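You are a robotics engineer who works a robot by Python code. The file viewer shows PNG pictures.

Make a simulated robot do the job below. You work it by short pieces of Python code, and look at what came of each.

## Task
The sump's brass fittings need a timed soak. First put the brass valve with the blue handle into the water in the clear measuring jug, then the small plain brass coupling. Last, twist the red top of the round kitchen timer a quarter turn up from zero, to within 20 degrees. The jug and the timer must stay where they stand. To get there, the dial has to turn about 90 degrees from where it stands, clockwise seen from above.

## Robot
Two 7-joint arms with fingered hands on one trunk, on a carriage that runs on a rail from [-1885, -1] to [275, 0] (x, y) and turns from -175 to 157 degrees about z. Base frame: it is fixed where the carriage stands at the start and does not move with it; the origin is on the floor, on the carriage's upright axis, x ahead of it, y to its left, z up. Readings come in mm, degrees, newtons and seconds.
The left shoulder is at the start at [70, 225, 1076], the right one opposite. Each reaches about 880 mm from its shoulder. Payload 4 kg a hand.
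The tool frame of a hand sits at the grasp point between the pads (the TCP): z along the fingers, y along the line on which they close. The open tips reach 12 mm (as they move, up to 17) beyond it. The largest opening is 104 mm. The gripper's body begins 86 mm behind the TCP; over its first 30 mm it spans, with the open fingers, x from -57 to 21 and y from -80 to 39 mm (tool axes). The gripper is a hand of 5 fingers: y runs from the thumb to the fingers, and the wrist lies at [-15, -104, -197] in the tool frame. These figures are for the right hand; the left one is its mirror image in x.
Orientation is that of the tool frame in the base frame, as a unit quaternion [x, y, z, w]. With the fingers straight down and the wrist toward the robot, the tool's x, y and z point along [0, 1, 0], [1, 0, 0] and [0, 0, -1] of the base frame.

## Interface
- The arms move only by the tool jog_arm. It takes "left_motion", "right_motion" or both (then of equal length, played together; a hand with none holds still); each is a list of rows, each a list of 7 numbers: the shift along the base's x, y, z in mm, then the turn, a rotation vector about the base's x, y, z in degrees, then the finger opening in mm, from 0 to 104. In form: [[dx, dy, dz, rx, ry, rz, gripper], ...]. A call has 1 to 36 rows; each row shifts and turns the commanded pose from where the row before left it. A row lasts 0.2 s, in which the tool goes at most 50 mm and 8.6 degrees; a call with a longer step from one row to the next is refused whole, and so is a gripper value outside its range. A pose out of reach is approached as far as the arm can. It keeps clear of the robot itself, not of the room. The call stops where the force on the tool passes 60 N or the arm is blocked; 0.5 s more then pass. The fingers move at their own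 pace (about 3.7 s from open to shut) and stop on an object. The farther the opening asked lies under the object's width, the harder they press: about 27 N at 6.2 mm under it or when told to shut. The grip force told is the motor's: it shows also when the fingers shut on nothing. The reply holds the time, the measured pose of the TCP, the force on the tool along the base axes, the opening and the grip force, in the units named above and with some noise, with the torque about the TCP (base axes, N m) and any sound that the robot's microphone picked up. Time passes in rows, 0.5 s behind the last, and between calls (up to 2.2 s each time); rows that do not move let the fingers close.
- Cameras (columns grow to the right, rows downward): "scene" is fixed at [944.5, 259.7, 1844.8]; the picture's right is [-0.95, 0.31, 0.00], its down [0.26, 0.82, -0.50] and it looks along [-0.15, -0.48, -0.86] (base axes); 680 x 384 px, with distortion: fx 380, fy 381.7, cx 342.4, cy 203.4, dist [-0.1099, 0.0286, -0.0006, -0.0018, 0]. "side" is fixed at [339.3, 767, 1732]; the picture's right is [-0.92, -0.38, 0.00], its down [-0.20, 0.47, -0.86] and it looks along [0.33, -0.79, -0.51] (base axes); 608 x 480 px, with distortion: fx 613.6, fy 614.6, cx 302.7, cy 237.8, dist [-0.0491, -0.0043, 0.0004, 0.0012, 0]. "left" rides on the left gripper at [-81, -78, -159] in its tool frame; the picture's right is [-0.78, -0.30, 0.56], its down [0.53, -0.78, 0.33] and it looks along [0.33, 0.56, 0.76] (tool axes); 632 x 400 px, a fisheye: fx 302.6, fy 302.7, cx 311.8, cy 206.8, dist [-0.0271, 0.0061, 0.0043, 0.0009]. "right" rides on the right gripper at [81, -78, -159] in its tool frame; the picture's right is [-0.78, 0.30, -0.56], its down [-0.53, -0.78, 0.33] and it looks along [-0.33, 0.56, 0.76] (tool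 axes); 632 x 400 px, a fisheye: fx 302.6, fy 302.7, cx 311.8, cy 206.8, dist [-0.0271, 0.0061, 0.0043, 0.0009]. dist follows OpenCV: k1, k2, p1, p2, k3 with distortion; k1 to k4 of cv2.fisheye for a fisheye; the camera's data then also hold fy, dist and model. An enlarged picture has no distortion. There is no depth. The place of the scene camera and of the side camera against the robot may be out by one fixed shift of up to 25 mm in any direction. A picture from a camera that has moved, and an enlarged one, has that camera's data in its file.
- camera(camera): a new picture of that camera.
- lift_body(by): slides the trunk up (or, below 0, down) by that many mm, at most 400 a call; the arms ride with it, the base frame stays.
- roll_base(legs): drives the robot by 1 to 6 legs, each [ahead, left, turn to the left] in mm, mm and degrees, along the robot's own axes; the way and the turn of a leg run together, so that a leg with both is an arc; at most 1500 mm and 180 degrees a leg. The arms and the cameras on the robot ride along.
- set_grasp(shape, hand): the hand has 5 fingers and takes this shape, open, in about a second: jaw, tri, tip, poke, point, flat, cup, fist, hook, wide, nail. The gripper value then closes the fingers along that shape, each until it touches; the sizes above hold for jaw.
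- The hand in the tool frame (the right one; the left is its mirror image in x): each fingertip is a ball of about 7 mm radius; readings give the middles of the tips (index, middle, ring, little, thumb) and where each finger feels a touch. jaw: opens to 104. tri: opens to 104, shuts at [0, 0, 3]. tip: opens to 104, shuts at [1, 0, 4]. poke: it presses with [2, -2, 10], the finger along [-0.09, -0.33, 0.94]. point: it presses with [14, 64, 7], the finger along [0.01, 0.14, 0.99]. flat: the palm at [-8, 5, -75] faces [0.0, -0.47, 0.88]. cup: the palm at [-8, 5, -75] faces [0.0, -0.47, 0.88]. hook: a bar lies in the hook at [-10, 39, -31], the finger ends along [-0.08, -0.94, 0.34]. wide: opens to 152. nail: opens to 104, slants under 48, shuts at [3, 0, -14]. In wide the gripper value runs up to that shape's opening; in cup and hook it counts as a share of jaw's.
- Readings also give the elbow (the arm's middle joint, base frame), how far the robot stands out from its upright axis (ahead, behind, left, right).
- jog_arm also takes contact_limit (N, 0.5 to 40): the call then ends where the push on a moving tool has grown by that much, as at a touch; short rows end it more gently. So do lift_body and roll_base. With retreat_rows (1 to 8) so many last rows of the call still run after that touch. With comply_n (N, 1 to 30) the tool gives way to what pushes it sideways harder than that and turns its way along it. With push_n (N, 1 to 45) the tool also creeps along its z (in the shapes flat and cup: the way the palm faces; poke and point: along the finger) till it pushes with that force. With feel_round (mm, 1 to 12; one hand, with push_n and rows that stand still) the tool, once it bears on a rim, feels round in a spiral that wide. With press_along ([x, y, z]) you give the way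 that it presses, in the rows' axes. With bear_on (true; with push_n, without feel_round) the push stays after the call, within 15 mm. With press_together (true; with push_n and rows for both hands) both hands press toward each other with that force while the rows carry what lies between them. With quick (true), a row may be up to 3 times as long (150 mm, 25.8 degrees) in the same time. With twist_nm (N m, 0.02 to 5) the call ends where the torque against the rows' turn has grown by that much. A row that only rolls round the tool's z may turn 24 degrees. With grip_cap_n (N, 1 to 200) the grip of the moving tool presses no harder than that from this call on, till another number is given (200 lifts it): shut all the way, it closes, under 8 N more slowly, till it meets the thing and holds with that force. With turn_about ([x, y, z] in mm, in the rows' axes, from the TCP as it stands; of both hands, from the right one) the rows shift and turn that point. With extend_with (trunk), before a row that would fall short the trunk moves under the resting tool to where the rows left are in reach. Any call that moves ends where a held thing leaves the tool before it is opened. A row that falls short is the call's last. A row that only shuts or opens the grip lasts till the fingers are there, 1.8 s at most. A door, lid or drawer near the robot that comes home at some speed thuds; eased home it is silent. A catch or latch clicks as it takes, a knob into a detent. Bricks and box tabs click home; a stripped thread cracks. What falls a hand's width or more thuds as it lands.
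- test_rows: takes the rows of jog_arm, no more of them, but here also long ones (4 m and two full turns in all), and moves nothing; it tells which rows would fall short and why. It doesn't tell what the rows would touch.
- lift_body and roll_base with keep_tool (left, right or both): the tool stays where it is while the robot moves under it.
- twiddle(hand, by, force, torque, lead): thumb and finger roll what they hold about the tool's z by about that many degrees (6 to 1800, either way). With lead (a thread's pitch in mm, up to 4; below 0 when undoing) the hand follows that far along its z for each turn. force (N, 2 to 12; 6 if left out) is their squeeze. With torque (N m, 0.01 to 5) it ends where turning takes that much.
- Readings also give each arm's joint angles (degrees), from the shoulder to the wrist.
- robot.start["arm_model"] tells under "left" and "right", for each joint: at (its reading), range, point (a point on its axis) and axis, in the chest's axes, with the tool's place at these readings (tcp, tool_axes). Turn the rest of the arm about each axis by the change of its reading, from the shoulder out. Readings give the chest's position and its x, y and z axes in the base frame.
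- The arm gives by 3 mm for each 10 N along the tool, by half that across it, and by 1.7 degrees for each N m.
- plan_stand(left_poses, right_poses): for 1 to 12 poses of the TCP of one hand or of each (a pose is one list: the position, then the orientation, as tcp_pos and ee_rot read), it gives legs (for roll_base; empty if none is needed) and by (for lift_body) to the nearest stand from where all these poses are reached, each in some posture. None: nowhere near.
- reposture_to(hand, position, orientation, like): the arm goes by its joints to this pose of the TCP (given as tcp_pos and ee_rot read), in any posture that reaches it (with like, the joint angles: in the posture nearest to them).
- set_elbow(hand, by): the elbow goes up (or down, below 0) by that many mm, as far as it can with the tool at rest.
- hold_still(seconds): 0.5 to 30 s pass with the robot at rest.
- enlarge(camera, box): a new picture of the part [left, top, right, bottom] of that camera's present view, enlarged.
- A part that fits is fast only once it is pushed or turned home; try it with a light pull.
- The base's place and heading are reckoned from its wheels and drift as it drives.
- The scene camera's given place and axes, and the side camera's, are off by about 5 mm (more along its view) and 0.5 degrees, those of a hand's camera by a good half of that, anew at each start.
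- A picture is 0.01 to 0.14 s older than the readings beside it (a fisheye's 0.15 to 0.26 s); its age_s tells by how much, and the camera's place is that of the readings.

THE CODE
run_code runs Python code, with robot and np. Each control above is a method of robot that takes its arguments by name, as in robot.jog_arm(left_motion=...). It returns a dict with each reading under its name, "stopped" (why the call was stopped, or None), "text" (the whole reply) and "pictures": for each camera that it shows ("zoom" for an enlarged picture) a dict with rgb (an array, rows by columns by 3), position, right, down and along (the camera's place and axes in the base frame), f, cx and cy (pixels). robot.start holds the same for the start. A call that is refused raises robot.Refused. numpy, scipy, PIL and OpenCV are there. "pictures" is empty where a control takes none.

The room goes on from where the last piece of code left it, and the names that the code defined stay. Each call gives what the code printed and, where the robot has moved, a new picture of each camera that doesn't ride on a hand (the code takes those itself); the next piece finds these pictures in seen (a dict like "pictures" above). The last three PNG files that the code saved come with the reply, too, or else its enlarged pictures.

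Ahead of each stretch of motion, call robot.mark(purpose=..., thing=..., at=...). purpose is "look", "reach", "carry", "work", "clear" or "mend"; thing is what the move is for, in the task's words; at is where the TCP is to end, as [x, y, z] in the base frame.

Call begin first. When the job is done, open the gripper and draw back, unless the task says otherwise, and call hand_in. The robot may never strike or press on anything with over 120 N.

Request:
begin()

```text
The code runs in /workdir/runs/start0.
clock: 0.0
left_tcp_pos: [586.3, 30.9, 1350.2]
left_ee_rot: [0.707, 0.707, 0.0, 0.0]
left_contact_force: [-0.1, 0.1, 0.5]
left_moment: [-0.02, -0.01, -0.04]
left_finger_gap: 103.4
left_grip_force: 0.0
left_shape: jaw
left_fingertips: [[-6.2, 58.3, 3.2], [12.0, 59.1, 3.4], [28.2, 59.9, -0.8], [43.3, 57.6, -19.0], [-0.2, -58.8, 1.5]]
left_joint angles: [131.5, -4.8, -57.4, 27.3, 62.6, -108.3, 28.9]
left_elbow: [317.1, 179.8, 1310.2]
right_tcp_pos: [380.5, -306.5, 1254.8]
right_ee_rot: [0.707, 0.707, 0.001, 0.0]
right_contact_force: [-0.7, 0.8, -0.2]
right_moment: [-0.01, -0.01, 0.0]
right_finger_gap: 103.7
right_grip_force: 0.2
right_shape: jaw
right_fingertips: [[6.2, 57.8, 3.0], [-11.4, 58.3, 4.0], [-28.2, 59.4, 0.1], [-42.4, 56.8, -18.6], [0.1, -59.8, 1.3]]
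right_joint angles: [11.9, 130.4, 33.6, 103.4, 125.5, -83.8, 31.9]
right_elbow: [40.1, -478.4, 1303.7]
trunk travel left (down, up): [-571.0, 369.0]
robot x, y, heading: [2.2, 0.4, -0.2]
stands out: [662.0, 2105.0, 285.0, 558.0]
chest position: [-0.3, -0.0, 1076.1]
chest axes: [[1.0, 0.0, 0.0], [0.0, 1.0, 0.0], [0.0, 0.0, 1.0]]
at 0 s; pictures: scene, side
```

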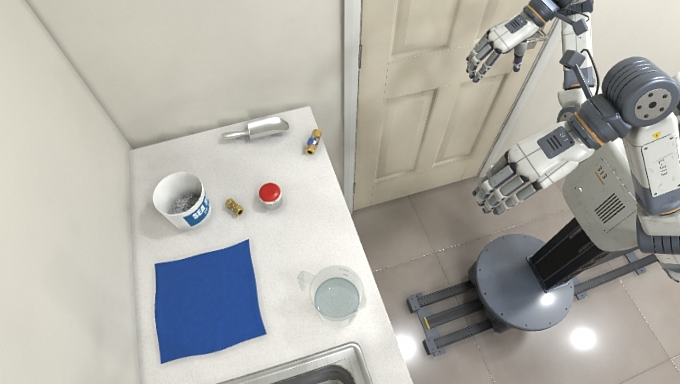

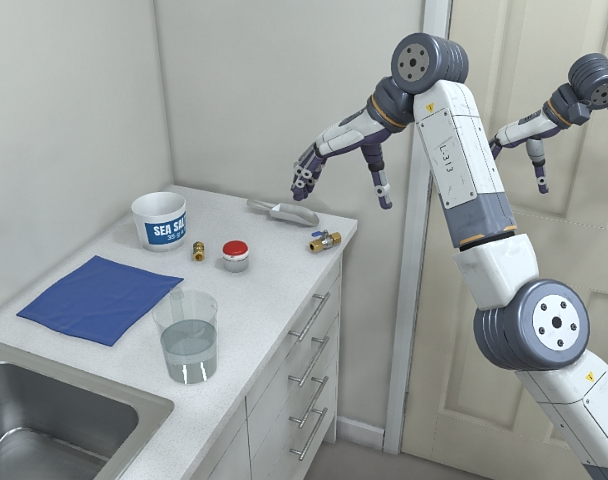

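```python
import numpy as np, cv2
from PIL import Image
print(robot.start.keys())
print(robot.start['arm_model'])
for k,v in robot.start['pictures'].items():
    print(k,{a:b for a,b in v.items() if a!='rgb'})
z1=robot.enlarge(camera='scene',box=[200,100,360,240])['pictures']['zoom']
z2=robot.enlarge(camera='side',box=[170,190,370,310])['pictures']['zoom']
for z in (z1,z2): print(z['rgb'].shape,{a:b for a,b in z.items() if a!='rgb'})
Image.fromarray(z1['rgb']).save('a.png');Image.fromarray(z2['rgb']).save('b.png')
```

```text
dict_keys(['stopped', 'text', 'clock', 'left_tcp_pos', 'left_ee_rot', 'left_contact_force', 'left_moment', 'left_finger_gap', 'left_grip_force', 'left_shape', 'left_fingertips', 'left_joint angles', 'left_elbow', 'right_tcp_pos', 'right_ee_rot', 'right_contact_force', 'right_moment', 'right_finger_gap', 'right_grip_force', 'right_shape', 'right_fingertips', 'right_joint angles', 'right_elbow', 'trunk travel left (down, up)', 'robot x, y, heading', 'stands out', 'chest position', 'chest axes', 'pictures', 'arm_model'])
{'left': {'at': [131.49, -4.84, -57.38, 27.27, 62.61, -108.26, 28.94], 'range': [[-66.0, 170.0], [-23.0, 147.0], [-147.0, 147.0], [2.0, 144.0], [-164.0, 164.0], [-115.0, 115.0], [-172.0, 172.0]], 'point': [[70.0, 155.0, 0.0], [70.0, 225.0, 0.0], [146.1, 216.4, 67.3], [315.5, 179.5, 231.6], [378.3, 146.6, 308.1], [481.8, 46.6, 471.4], [514.9, 46.6, 427.4]], 'axis': [[0.0, -1.0, 0.0], [-0.6625, 0.0, 0.749], [-0.7464, 0.0844, -0.6602], [0.5239, -0.5371, -0.6611], [-0.4753, 0.4596, -0.7502], [-0.3865, -0.8751, -0.2912], [-0.6016, -0.0001, 0.7988]], 'slides': [False, False, False, False, False, False, False], 'tcp': [586.2, 31.6, 274.1], 'tool_axes': [[0.0, 1.0, 0.0002], [1.0, 0.0, -0.0003], [-0.0003, 0.0002, -1.0]]}, 'right': {'at': [11.91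, 130.38, 33.61, 103.37, 125.52, -83.81, 31.87], 'range': [[-66.0, 170.0], [-23.0, 147.0], [-147.0, 147.0], [2.0, 144.0], [-164.0, 164.0], [-115.0, 115.0], [-172.0, 172.0]], 'point': [[70.0, -155.0, 0.0], [70.0, -225.0, 0.0], [56.3, -302.7, 64.7], [39.1, -476.8, 227.2], [115.5, -436.2, 285.5], [276.3, -322.0, 377.3], [309.4, -322.0, 333.4]], 'axis': [[0.0, -1.0, 0.0], [-0.9785, 0.0, -0.2064], [-0.1337, -0.7618, 0.6339], [-0.6726, 0.5396, 0.5065], [0.7391, 0.5251, 0.422], [0.4218, -0.8492, 0.3178], [0.6018, 0.0001, -0.7986]], 'slides': [False, False, False, False, False, False, False], 'tcp': [380.8, -306.9, 180.1], 'tool_axes': [[-0.0001, 1.0, 0.0], [1.0, 0.0001, 0.0], [0.0, 0.0, -1.0]]}}
scene {'position': array([ 944.5,  259.7, 1844.8]), 'right': array([-0.952 ,  0.3062,  0.    ]), 'down': array([ 0.2647,  0.8231, -0.5024]), 'along': array([-0.1538, -0.4782, -0.8647]), 'f': 380.0, 'cx': 342.4, 'cy': 203.4, 'fy': 381.7, 'dist': array([-0.1099,  0.0286, -0.0006, -0.0018,  0.    ]), 'model': 'radial', 'age_s': 0.045}
right {'position': array([ 302.1, -225.9, 1415.4]), 'right': array([ 0.2966, -0.7759,  0.5569]), 'down': array([-0.7757, -0.5358, -0.3332]), 'along': array([ 0.5569, -0.3332, -0.7608]), 'f': 302.6, 'cx': 311.8, 'cy': 206.8, 'fy': 302.7, 'dist': array([-0.0271,  0.0061,  0.0043,  0.0009]), 'model': 'fisheye', 'age_s': 0.162}
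left {'position': array([ 508.3,  -49. , 1509.8]), 'right': array([-0.2961, -0.7765, -0.5561]), 'down': array([-0.7775,  0.5343, -0.3321]), 'along': array([ 0.5549,  0.334 , -0.7619]), 'f': 302.6, 'cx': 311.8, 'cy': 206.8, 'fy': 302.7, 'dist': array([-0.0271,  0.0061,  0.0043,  0.0009]), 'model': 'fisheye', 'age_s': 0.159}
side {'position': array([ 339.3,  767. , 1732. ]), 'right': array([-0.9243, -0.3816,  0.    ]), 'down': array([-0.196 ,  0.4746, -0.8581]), 'along': array([ 0.3275, -0.7931, -0.5135]), 'f': 613.6, 'cx': 302.7, 'cy': 237.8, 'fy': 614.6, 'dist': array([-0.0491, -0.0043,  0.0004,  0.0012,  0.    ]), 'model': 'radial', 'age_s': 0.032}
(385, 680, 3) {'position': array([ 944.5,  259.7, 1844.8]), 'right': array([-0.952 ,  0.3062,  0.    ]), 'down': array([ 0.2647,  0.8231, -0.5024]), 'along': array([-0.1538, -0.4782, -0.8647]), 'f': 1029.2, 'cx': 512.5, 'cy': 284.6, 'age_s': 0.045}
(480, 608, 3) {'position': array([ 339.3,  767. , 1732. ]), 'right': array([-0.9243, -0.3816,  0.    ]), 'down': array([-0.196 ,  0.4746, -0.8581]), 'along': array([ 0.3275, -0.7931, -0.5135]), 'f': 1859.7, 'cx': 403.7, 'cy': 202.9, 'age_s': 0.032}
at 0 s; pictures: a.png, b.png
```

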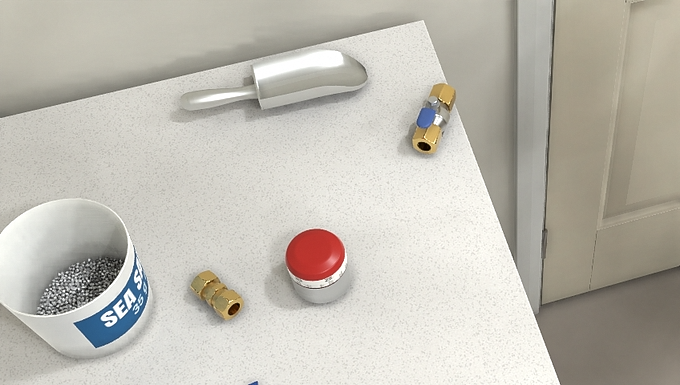

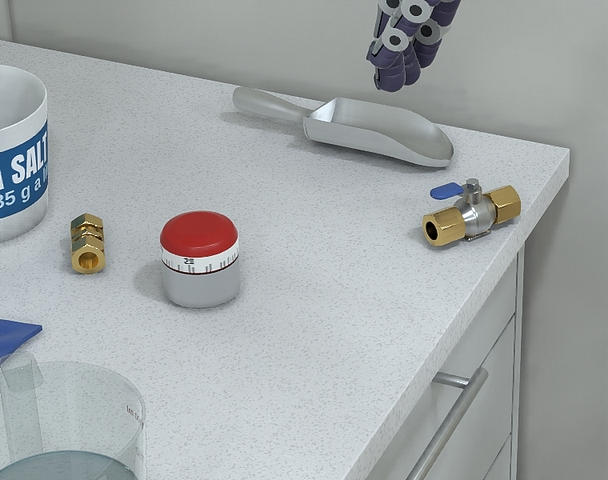

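```python
def ray(p,u,v):
    f=p['f'];fy=p.get('fy',f)
    K=np.array([[f,0,p['cx']],[0,fy,p['cy']],[0,0,1.]])
    pt=np.array([[[u,v]]],float)
    if 'dist' in p and p.get('model')=='fisheye':
        x,y=cv2.fisheye.undistortPoints(pt,K,np.array(p['dist'],float))[0,0]
    elif 'dist' in p:
        x,y=cv2.undistortPointsIter(pt,K,np.array(p['dist'],float),None,None,(3,100,1e-9))[0,0]
    else:
        x,y=(u-p['cx'])/f,(v-p['cy'])/fy
    d=np.array(p['right'])*x+np.array(p['down'])*y+np.array(p['along'])
    return np.array(p['position'],float),d/np.linalg.norm(d)
def proj(p,X):
    X=np.atleast_2d(np.array(X,float))-p['position']
    c=np.stack([X@p['right'],X@p['down'],X@p['along']],1)
    f=p['f'];fy=p.get('fy',f)
    K=np.array([[f,0,p['cx']],[0,fy,p['cy']],[0,0,1.]])
    if p.get('model')=='fisheye':
        return cv2.fisheye.projectPoints(c[None],np.zeros(3),np.zeros(3),K,np.array(p['dist'],float))[0][0]
    return cv2.projectPoints(c,np.zeros(3),np.zeros(3),K,np.array(p.get('dist',np.zeros(5)),float))[0][:,0]
def tri(*rs):
    A=np.zeros((3,3));b=np.zeros(3)
    for o,d in rs:
        M=np.eye(3)-np.outer(d,d);A+=M;b+=M@o
    X=np.linalg.solve(A,b)
    return X.round(1),[round(float(np.linalg.norm(np.cross(X-o,d))),1) for o,d in rs]
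def onz(p,u,v,z):
    o,d=ray(p,u,v);return (o+d*(z-o[2])/d[2]).round(1)
def save(p,n,s=1):
    im=Image.fromarray(p['rgb'] if isinstance(p,dict) else p)
    if s!=1: im=im.resize((int(im.width*s),int(im.height*s)),Image.LANCZOS)
    im.save(n)
print('corner',tri(ray(z1,423.5,21),ray(z2,570,149)))
print('valve nut',tri(ray(z1,433,100),ray(z2,473,181)))
print('valve hole',tri(ray(z1,424,147),ray(z2,431,230)))
print('coupl hole',tri(ray(z1,234,309),ray(z2,88,261)))
print('timer top',tri(ray(z1,315.5,250),ray(z2,198,227)))
za=robot.enlarge(camera='scene',box=[285,255,385,335])['pictures']['zoom']
zb=robot.enlarge(camera='side',box=[120,280,250,390])['pictures']['zoom']
save(za,'a.png');save(zb,'b.png')
cl=robot.camera(camera='left')['pictures']['left'];cr=robot.camera(camera='right')['pictures']['right']
save(np.vstack([cl['rgb'],cr['rgb']]),'c.png',1.5)
```

```text
corner (array([ 765.1, -658.3,  902.4]), [1.6, 1.6])
valve nut (array([ 796.7, -489.3,  953. ]), [1.1, 1.1])
valve hole (array([ 819.5, -453.5,  920.4]), [0.9, 0.9])
coupl hole (array([1062.1, -313.5,  915. ]), [1.4, 1.4])
timer top (array([ 965.5, -326.6,  962.6]), [1.1, 1.1])
at 0 s; pictures: a.png, b.png, c.png
```

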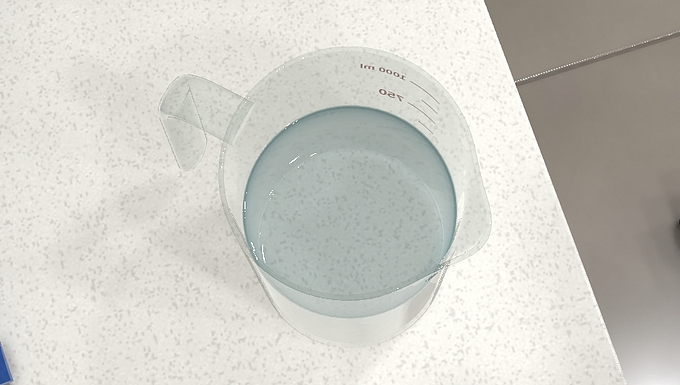

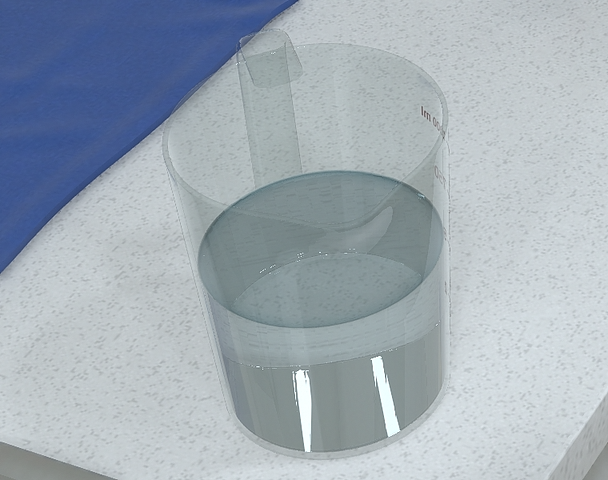

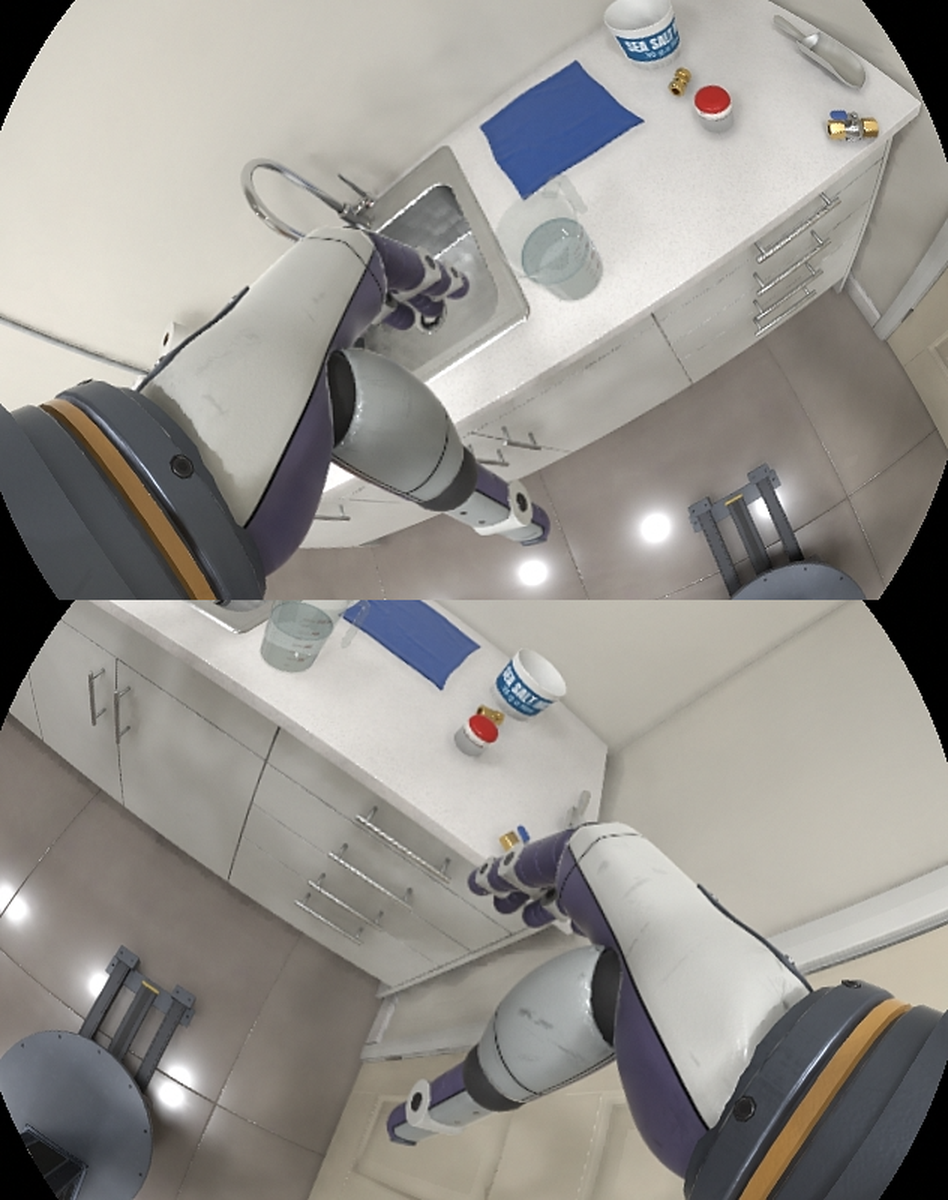

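```python
zl=robot.enlarge(camera='left',box=[430,20,620,120])['pictures']['zoom']
zr=robot.enlarge(camera='right',box=[280,60,400,180])['pictures']['zoom']
for z in (zl,zr): print(z['rgb'].shape,{a:b for a,b in z.items() if a!='rgb'})
save(zl,'a.png',2);save(zr,'b.png',2)
```

```text
(632, 632, 3) {'position': array([ 508.3,  -49. , 1509.8]), 'right': array([-0.2961, -0.7765, -0.5561]), 'down': array([-0.7775,  0.5343, -0.3321]), 'along': array([ 0.5549,  0.334 , -0.7619]), 'f': 345.2, 'cx': -108.5, 'cy': 740.1, 'age_s': 0.159}
(632, 632, 3) {'position': array([ 302.1, -225.9, 1415.4]), 'right': array([ 0.2966, -0.7759,  0.5569]), 'down': array([-0.7757, -0.5358, -0.3332]), 'along': array([ 0.5569, -0.3332, -0.7608]), 'f': 1370.7, 'cx': 168.6, 'cy': 753.7, 'age_s': 0.162}
at 0 s; pictures: a.png, b.png
```

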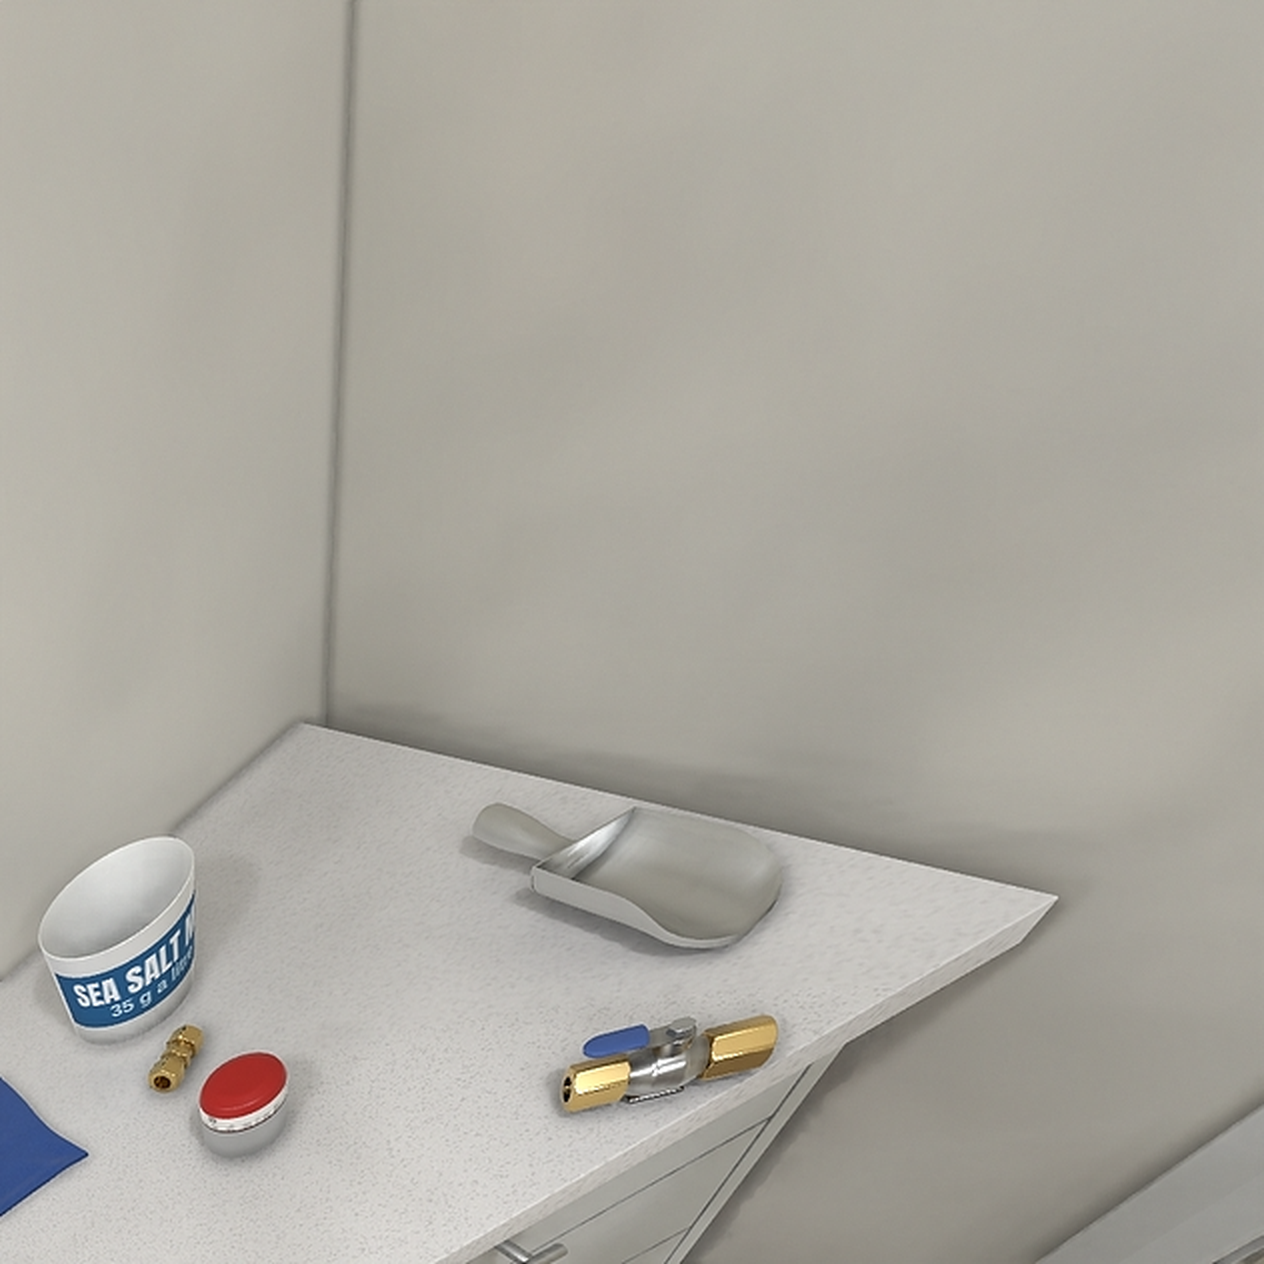

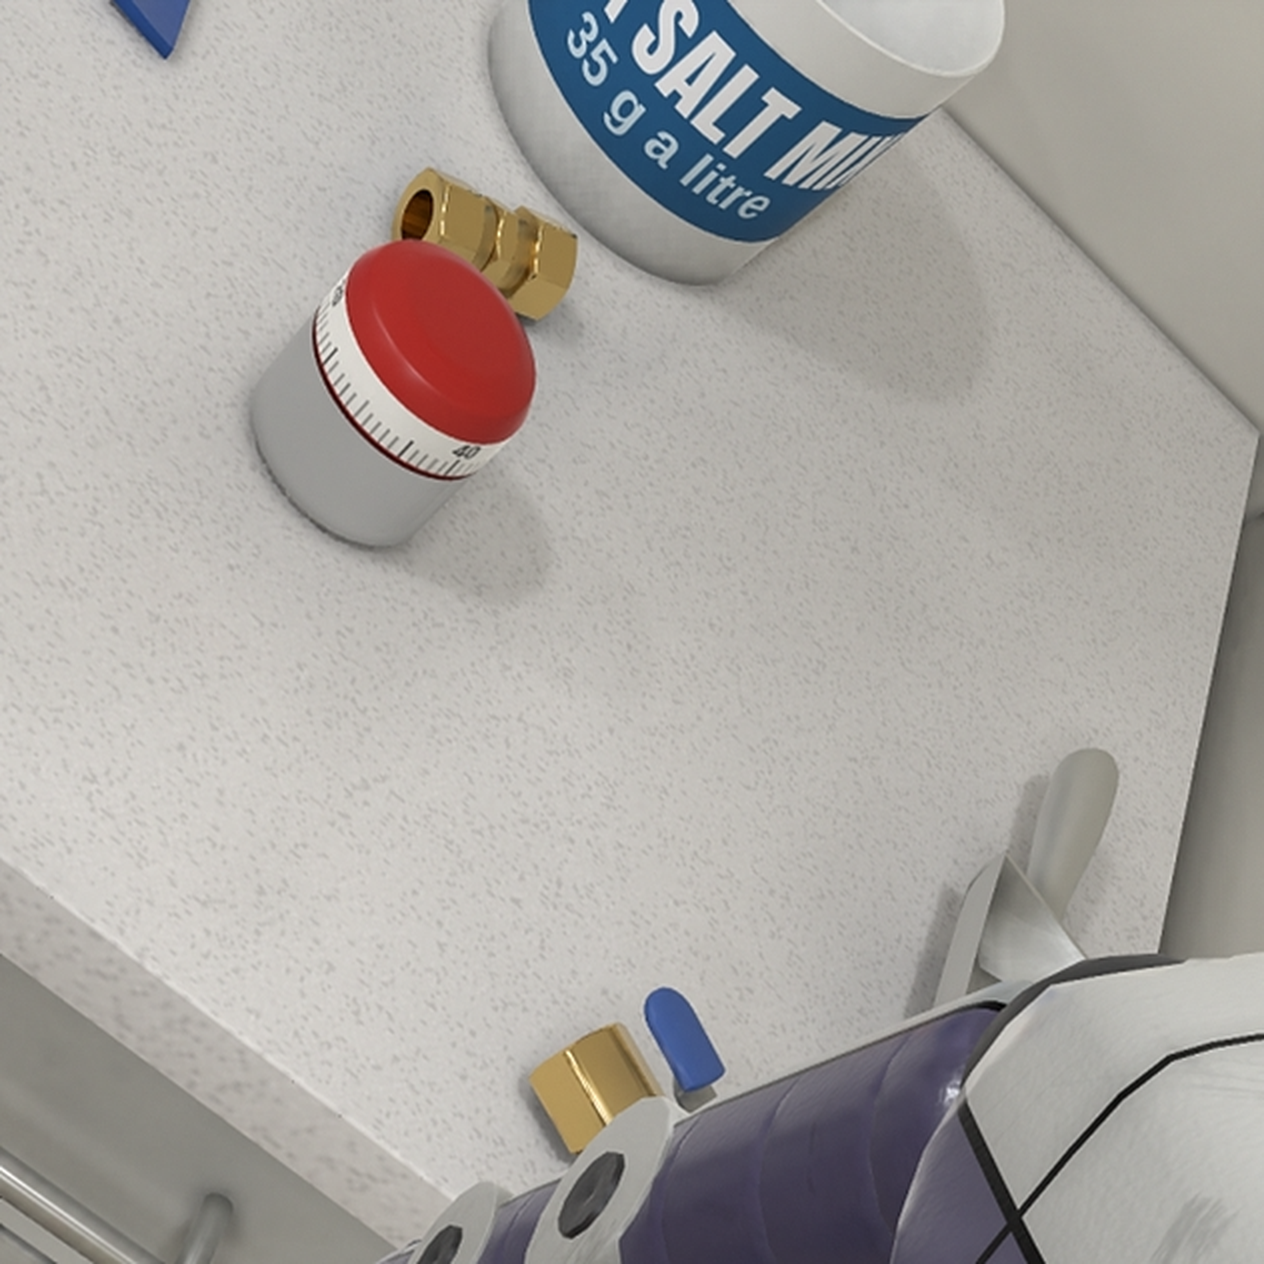

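```python
sv=robot.enlarge(camera='scene',box=[280,115,350,165])['pictures']['zoom']
dv=robot.enlarge(camera='side',box=[290,210,370,270])['pictures']['zoom']
st=robot.enlarge(camera='scene',box=[215,170,295,245])['pictures']['zoom']
dt=robot.enlarge(camera='side',box=[175,225,260,290])['pictures']['zoom']
def pad(a,w):
    return np.pad(a,((0,0),(0,w-a.shape[1]),(0,0)))
save(np.vstack([sv['rgb'],pad(dv['rgb'],680)]),'a.png',2)
save(np.vstack([st['rgb'],pad(dt['rgb'],680)]),'b.png',2)
print(sv['rgb'].shape,st['rgb'].shape)
```

```text
(385, 680, 3) (385, 680, 3)
at 0 s; pictures: a.png, b.png
```

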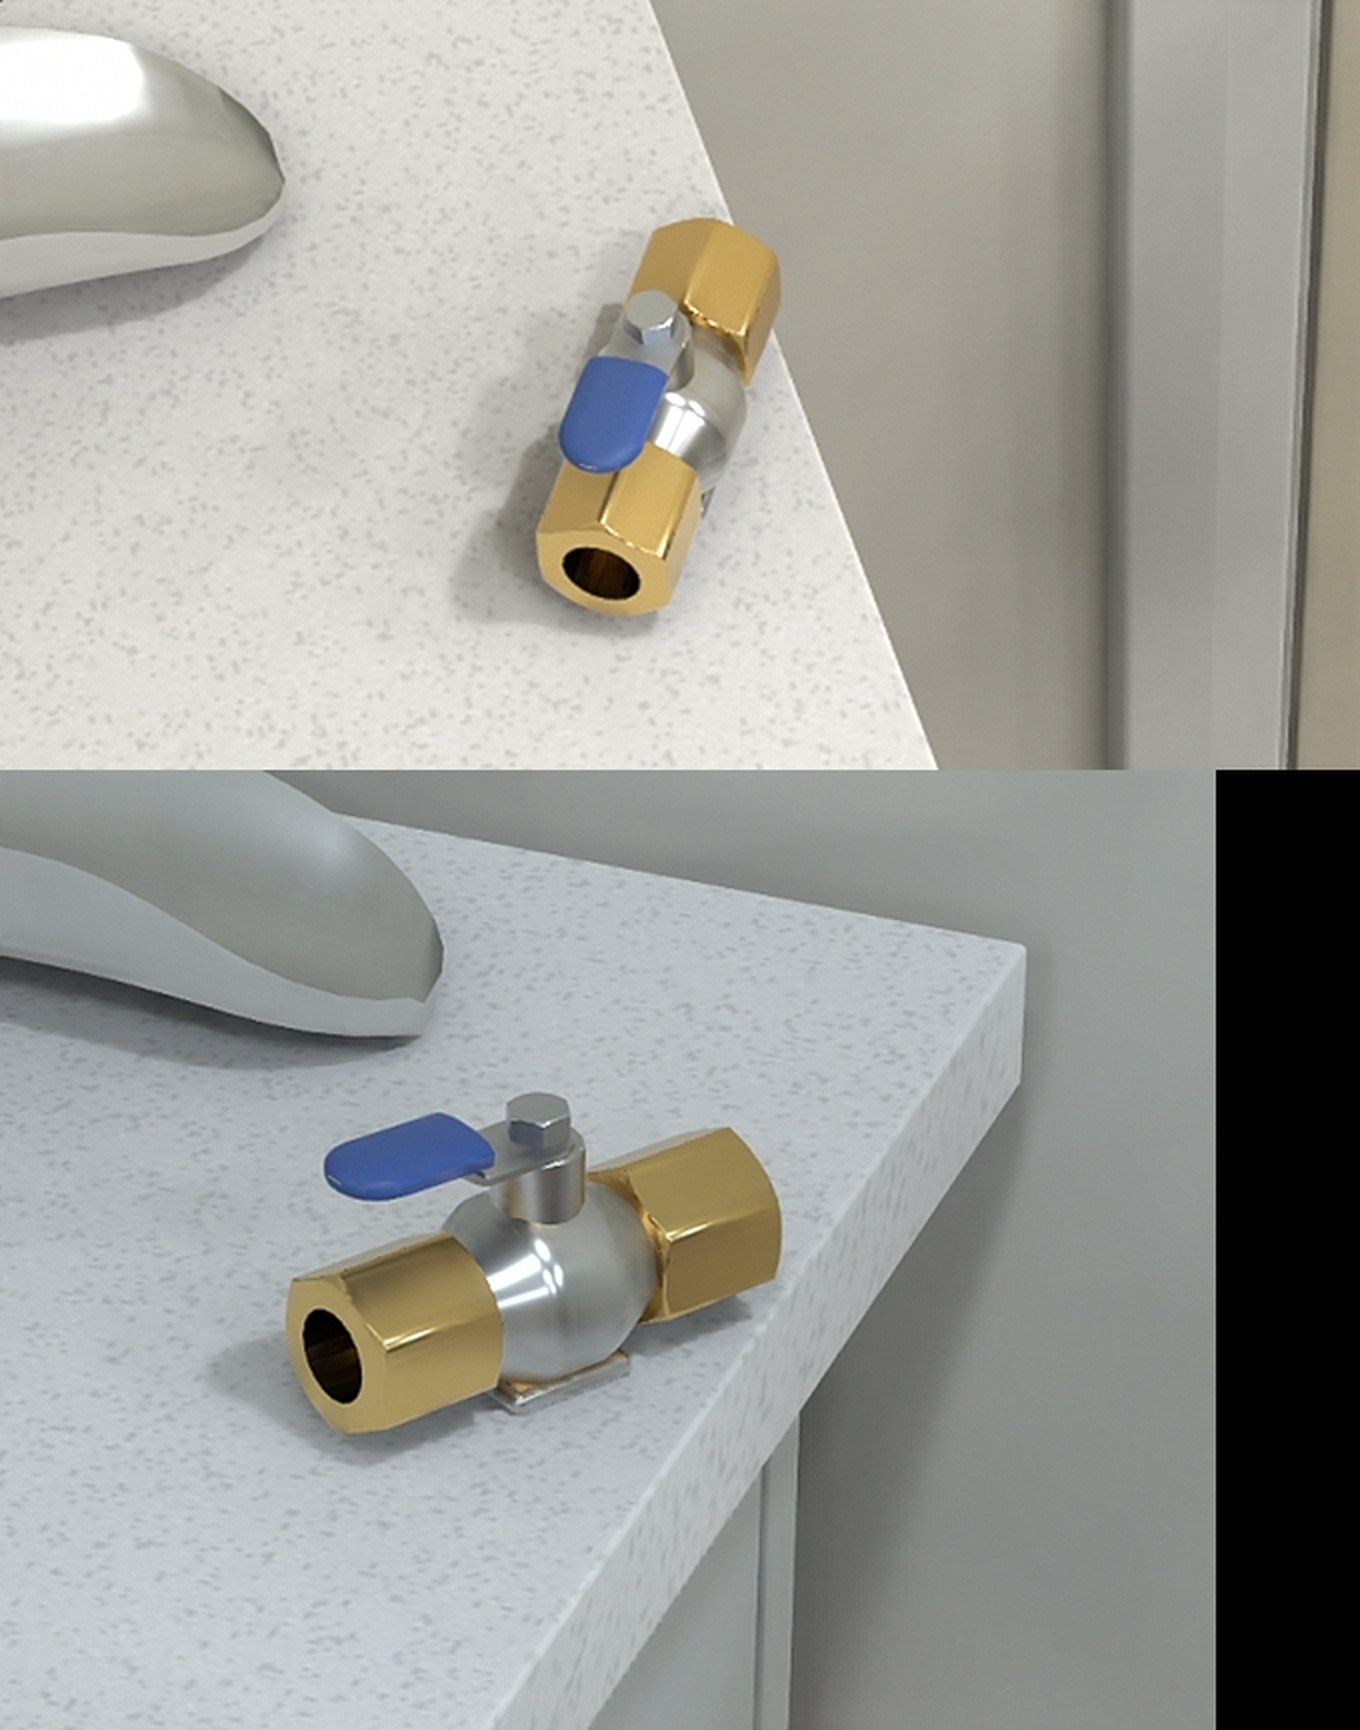

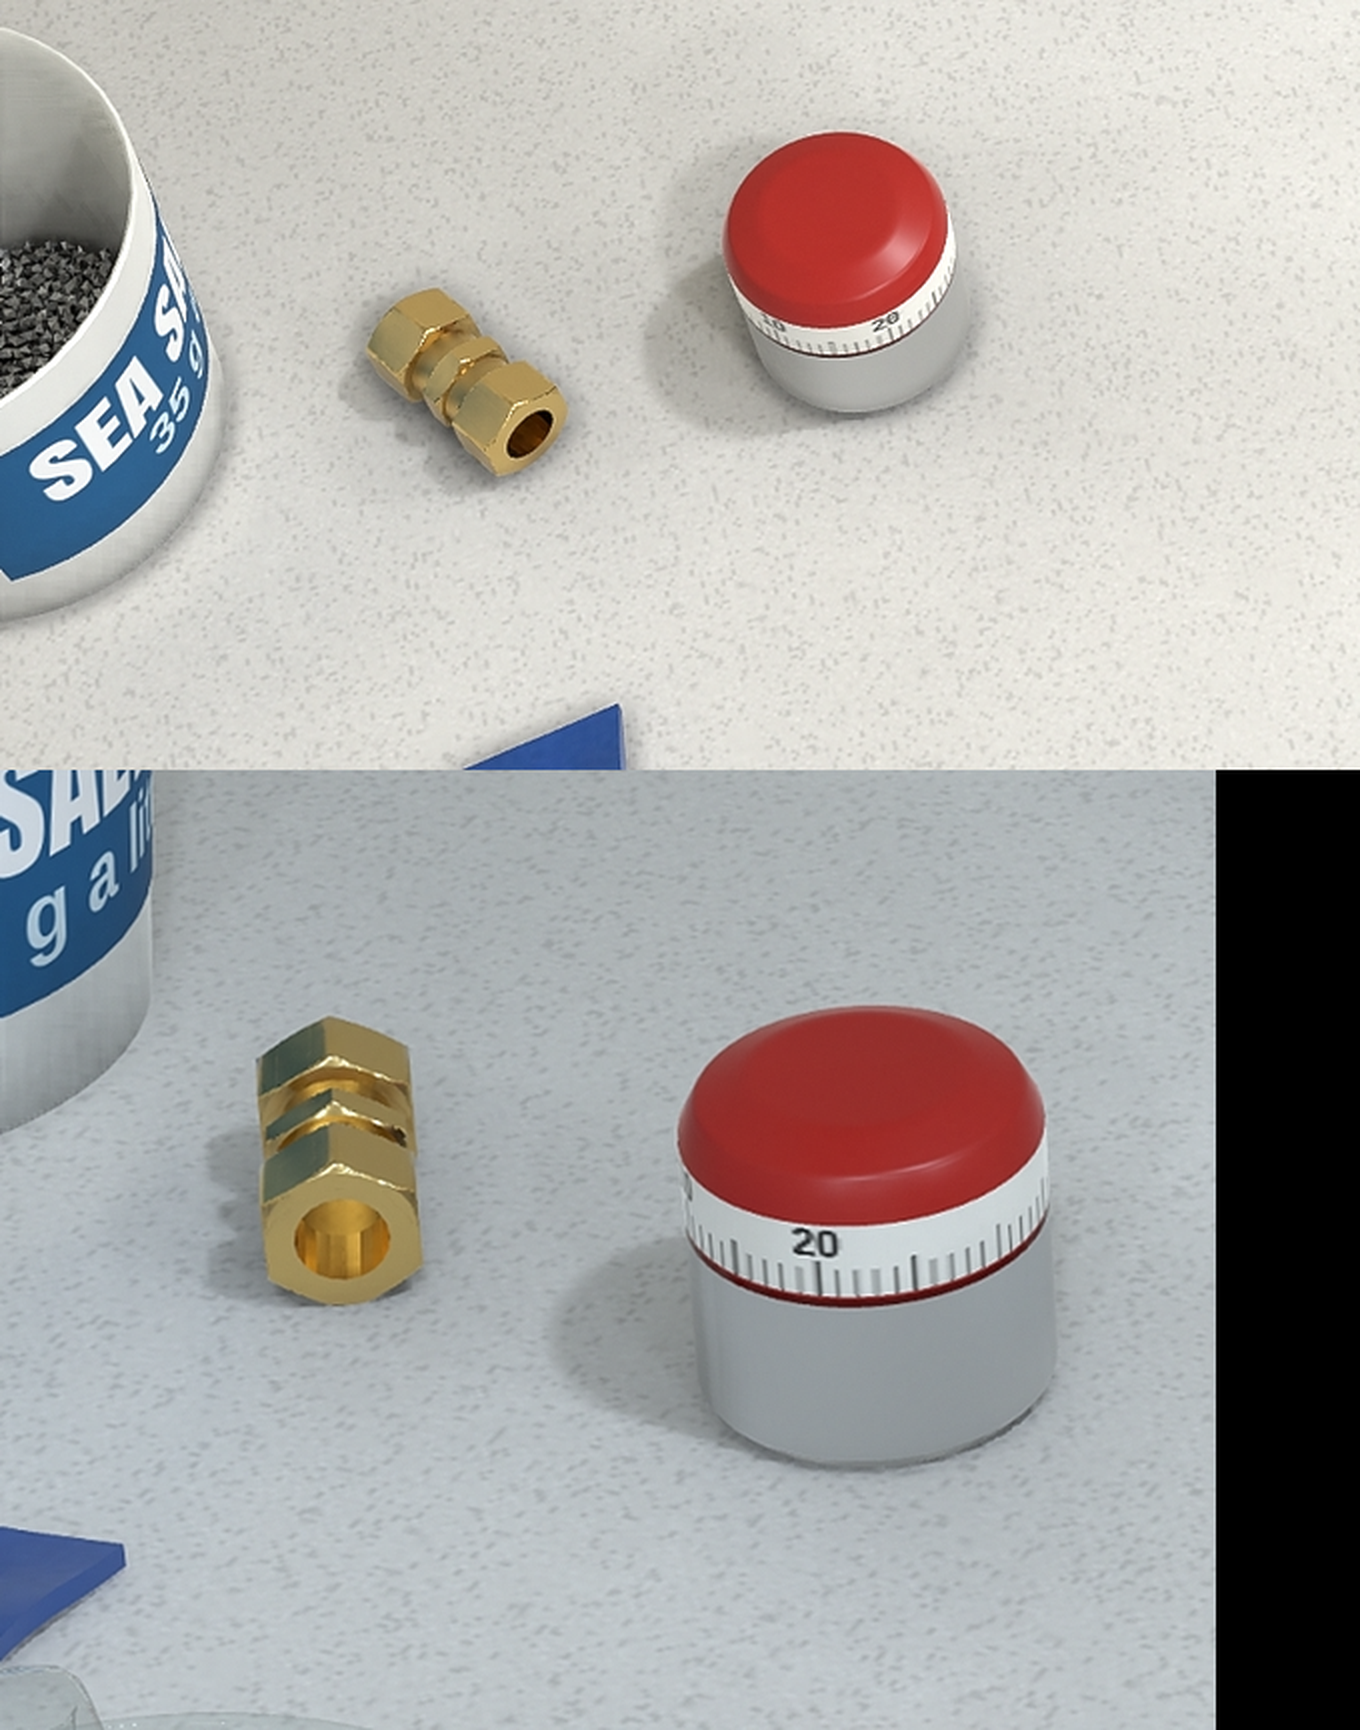

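```python
from scipy.spatial.transform import Rotation as R
from scipy.optimize import least_squares
S0=robot.start['pictures']
h=lambda u,v:((u+.5)/2-.5,(v+.5)/2-.5)
h2=lambda u,v:h(u,v-770)
obs={
'vnut':[('scene',sv,h(650,311)),('side',dv,h2(538,1107)),('left',zl,h(683,1025))],
'vhole':[('scene',sv,h(601,573)),('side',dv,h2(333,1356)),('left',zl,h(567,1089))],
'chole':[('scene',st,h(530,434)),('side',dt,h2(342,1239)),('left',zl,h(161,1081)),('right',zr,h(418,214))],
'cloth':[('scene',st,h(618,704)),('side',dt,h2(123,1545)),('left',zl,h(87,1153)),('right',zr,h(170,52))],
'ttop':[('scene',st,h(833,209)),('side',dt,h2(858,1085)),('left',zl,h(246,1079)),('right',zr,h(453,326))],
'corner':[('scene',z1,(423.5,21)),('side',dv,h2(1026,946)),('left',zl,h(1057,897))],
'bcorner':[('scene',S0['scene'],(131,149.5)),('side',S0['side'],(173,184.5)),('left',zl,h(303,722)),('right',zr,h(1259,432))],
'htip':[('scene',sv,h(590,468)),('side',dv,h2(333,1182)),('left',zl,h(585,1050)),('right',zr,h(657,990))],
}
for k,o in obs.items():
    print(k,'fixed',tri(*[ray(p,*uv) for c,p,uv in o[:2]]),'all',tri(*[ray(p,*uv) for c,p,uv in o]), 'hand',tri(*[ray(p,*uv) for c,p,uv in o[2:]]) if len(o)>3 else '')
fs=robot.enlarge(camera='scene',box=[450,10,600,225])['pictures']['zoom']
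fd=robot.enlarge(camera='side',box=[280,90,420,220])['pictures']['zoom']
def tips(r,hand):
    return np.array(r[hand+'_tcp_pos'])+R.from_quat(r[hand+'_ee_rot']).apply(r[hand+'_fingertips'])
def overlay(p,X,s=2,col=(255,0,0),im=None,rad=3):
    if im is None: im=cv2.resize(p['rgb'],None,fx=s,fy=s,interpolation=cv2.INTER_CUBIC)
    for u,v in proj(p,X):
        if abs(u)<5000 and abs(v)<5000: cv2.circle(im,(int(round((u+.5)*s-.5)),int(round((v+.5)*s-.5))),rad,col,-1)
    return im
T=np.vstack([tips(robot.start,'left'),tips(robot.start,'right')])
save(overlay(fs,T,3),'a.png');save(overlay(fd,T),'b.png')
```

```text
vnut fixed (array([ 797.1, -490. ,  952.7]), [0.8, 0.8]) all (array([ 799.3, -490.7,  956.6]), [3.9, 4.2, 7.7]) hand 
vhole fixed (array([ 819.4, -455.6,  918.9]), [0.4, 0.4]) all (array([ 821.8, -455.5,  923.5]), [3.5, 4.8, 8.0]) hand 
chole fixed (array([1062.2, -313.7,  915.4]), [1.1, 1.1]) all (array([1061.8, -308.8,  929.2]), [2.9, 10.0, 6.4, 6.4]) hand (array([1058.9, -309.9,  938.8]), [0.5, 0.5])
cloth fixed (array([1055.7, -230.9,  905.8]), [1.2, 1.2]) all (array([1055.1, -226.1,  919.1]), [1.9, 9.2, 5.5, 5.8]) hand (array([1051.1, -227.2,  929. ]), [0.5, 0.5])
ttop fixed (array([ 966.7, -329.2,  960.6]), [1.4, 1.4]) all (array([ 966.9, -325.7,  971.6]), [2.5, 8.6, 6.7, 5.9]) hand (array([ 957.6, -324.5,  985.8]), [1.2, 1.2])
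corner fixed (array([ 765.2, -657.9,  902.7]), [1.5, 1.5]) all (array([ 767.4, -658. ,  907.5]), [4.8, 4.7, 8.7]) hand 
bcorner fixed (array([1369.7, -668.8,  895.6]), [0.1, 0.1]) all (array([1357.6, -646.9,  920.6]), [2.4, 12.3, 5.4, 7.8]) hand (array([1351.2, -644.3,  931.2]), [0.8, 0.8])
htip fixed (array([ 819.3, -454.7,  952.9]), [0.3, 0.3]) all (array([ 821.5, -452.5,  962.4]), [4.5, 7.9, 6.2, 6.0]) hand (array([ 820.3, -452.5,  971.4]), [0.5, 0.5])
at 0 s; pictures: b.png
```

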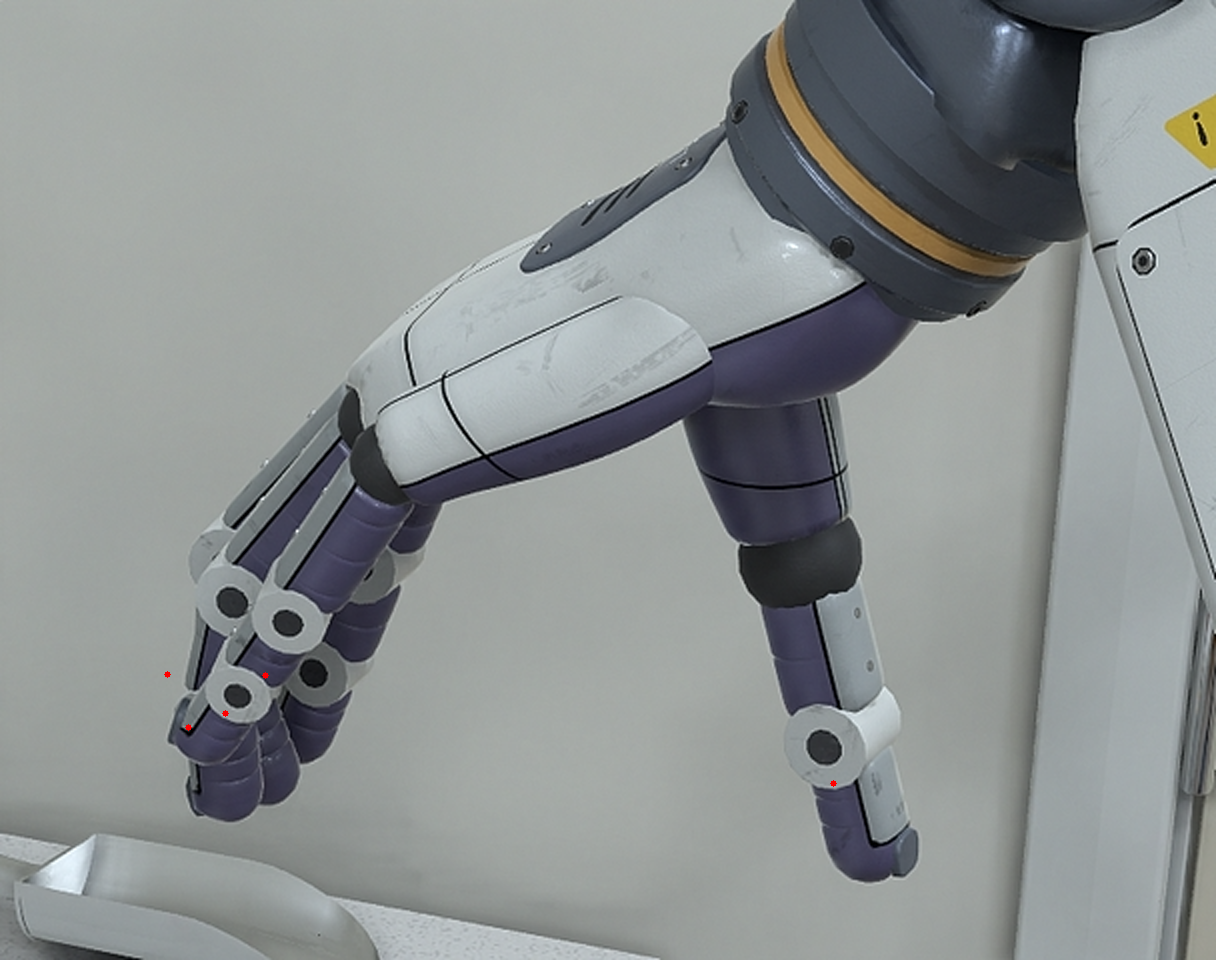

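View /workdir/runs/start0/a.png

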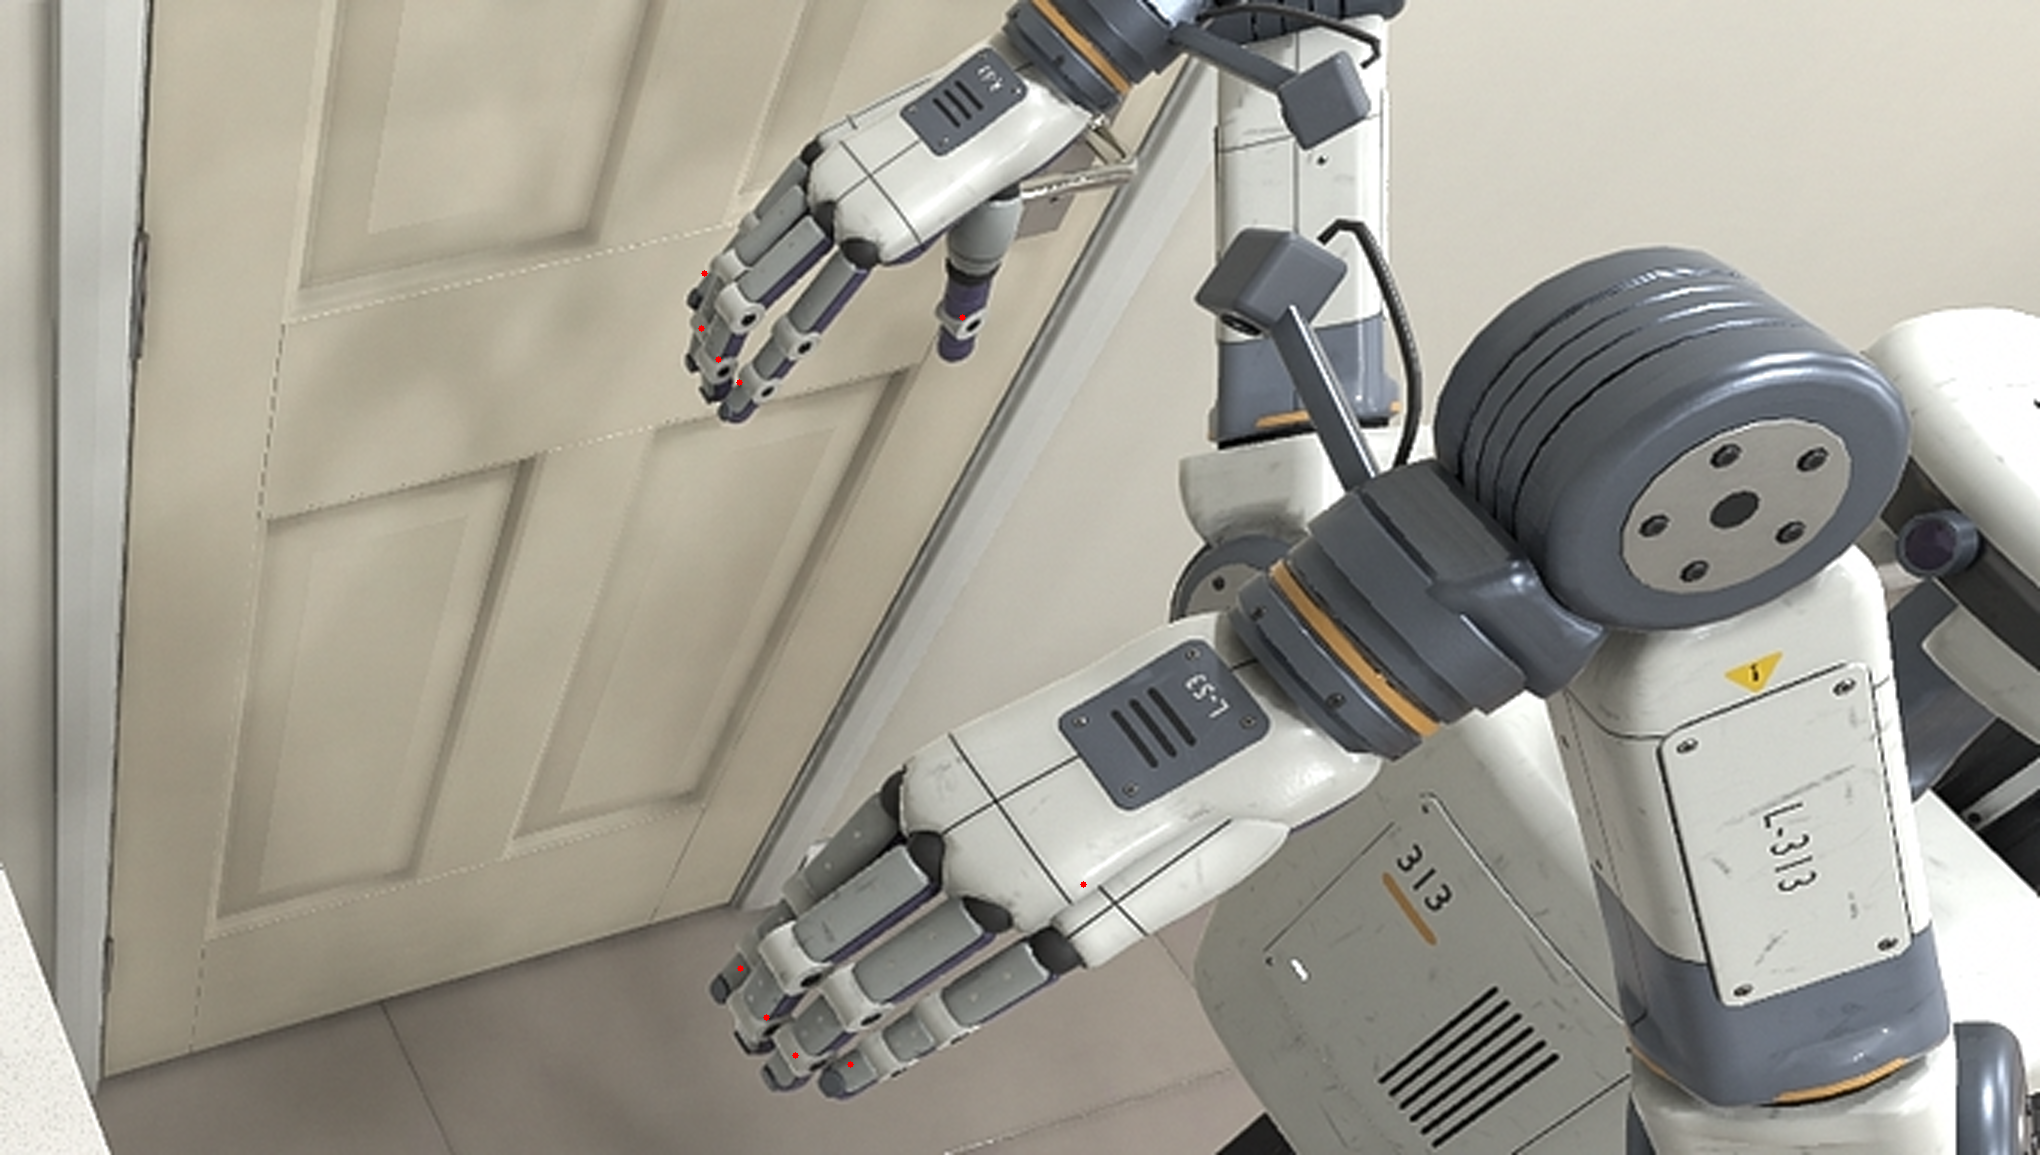

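```python
fs1=robot.enlarge(camera='scene',box=[460,30,535,90])['pictures']['zoom']
fs2=robot.enlarge(camera='scene',box=[465,160,545,220])['pictures']['zoom']
fd2=robot.enlarge(camera='side',box=[485,125,565,205])['pictures']['zoom']
save(overlay(fs1,T),'a.png');save(overlay(fs2,T),'b.png');save(overlay(fd2,T),'c.png')
```

```text
at 0 s; pictures: a.png, b.png, c.png
```

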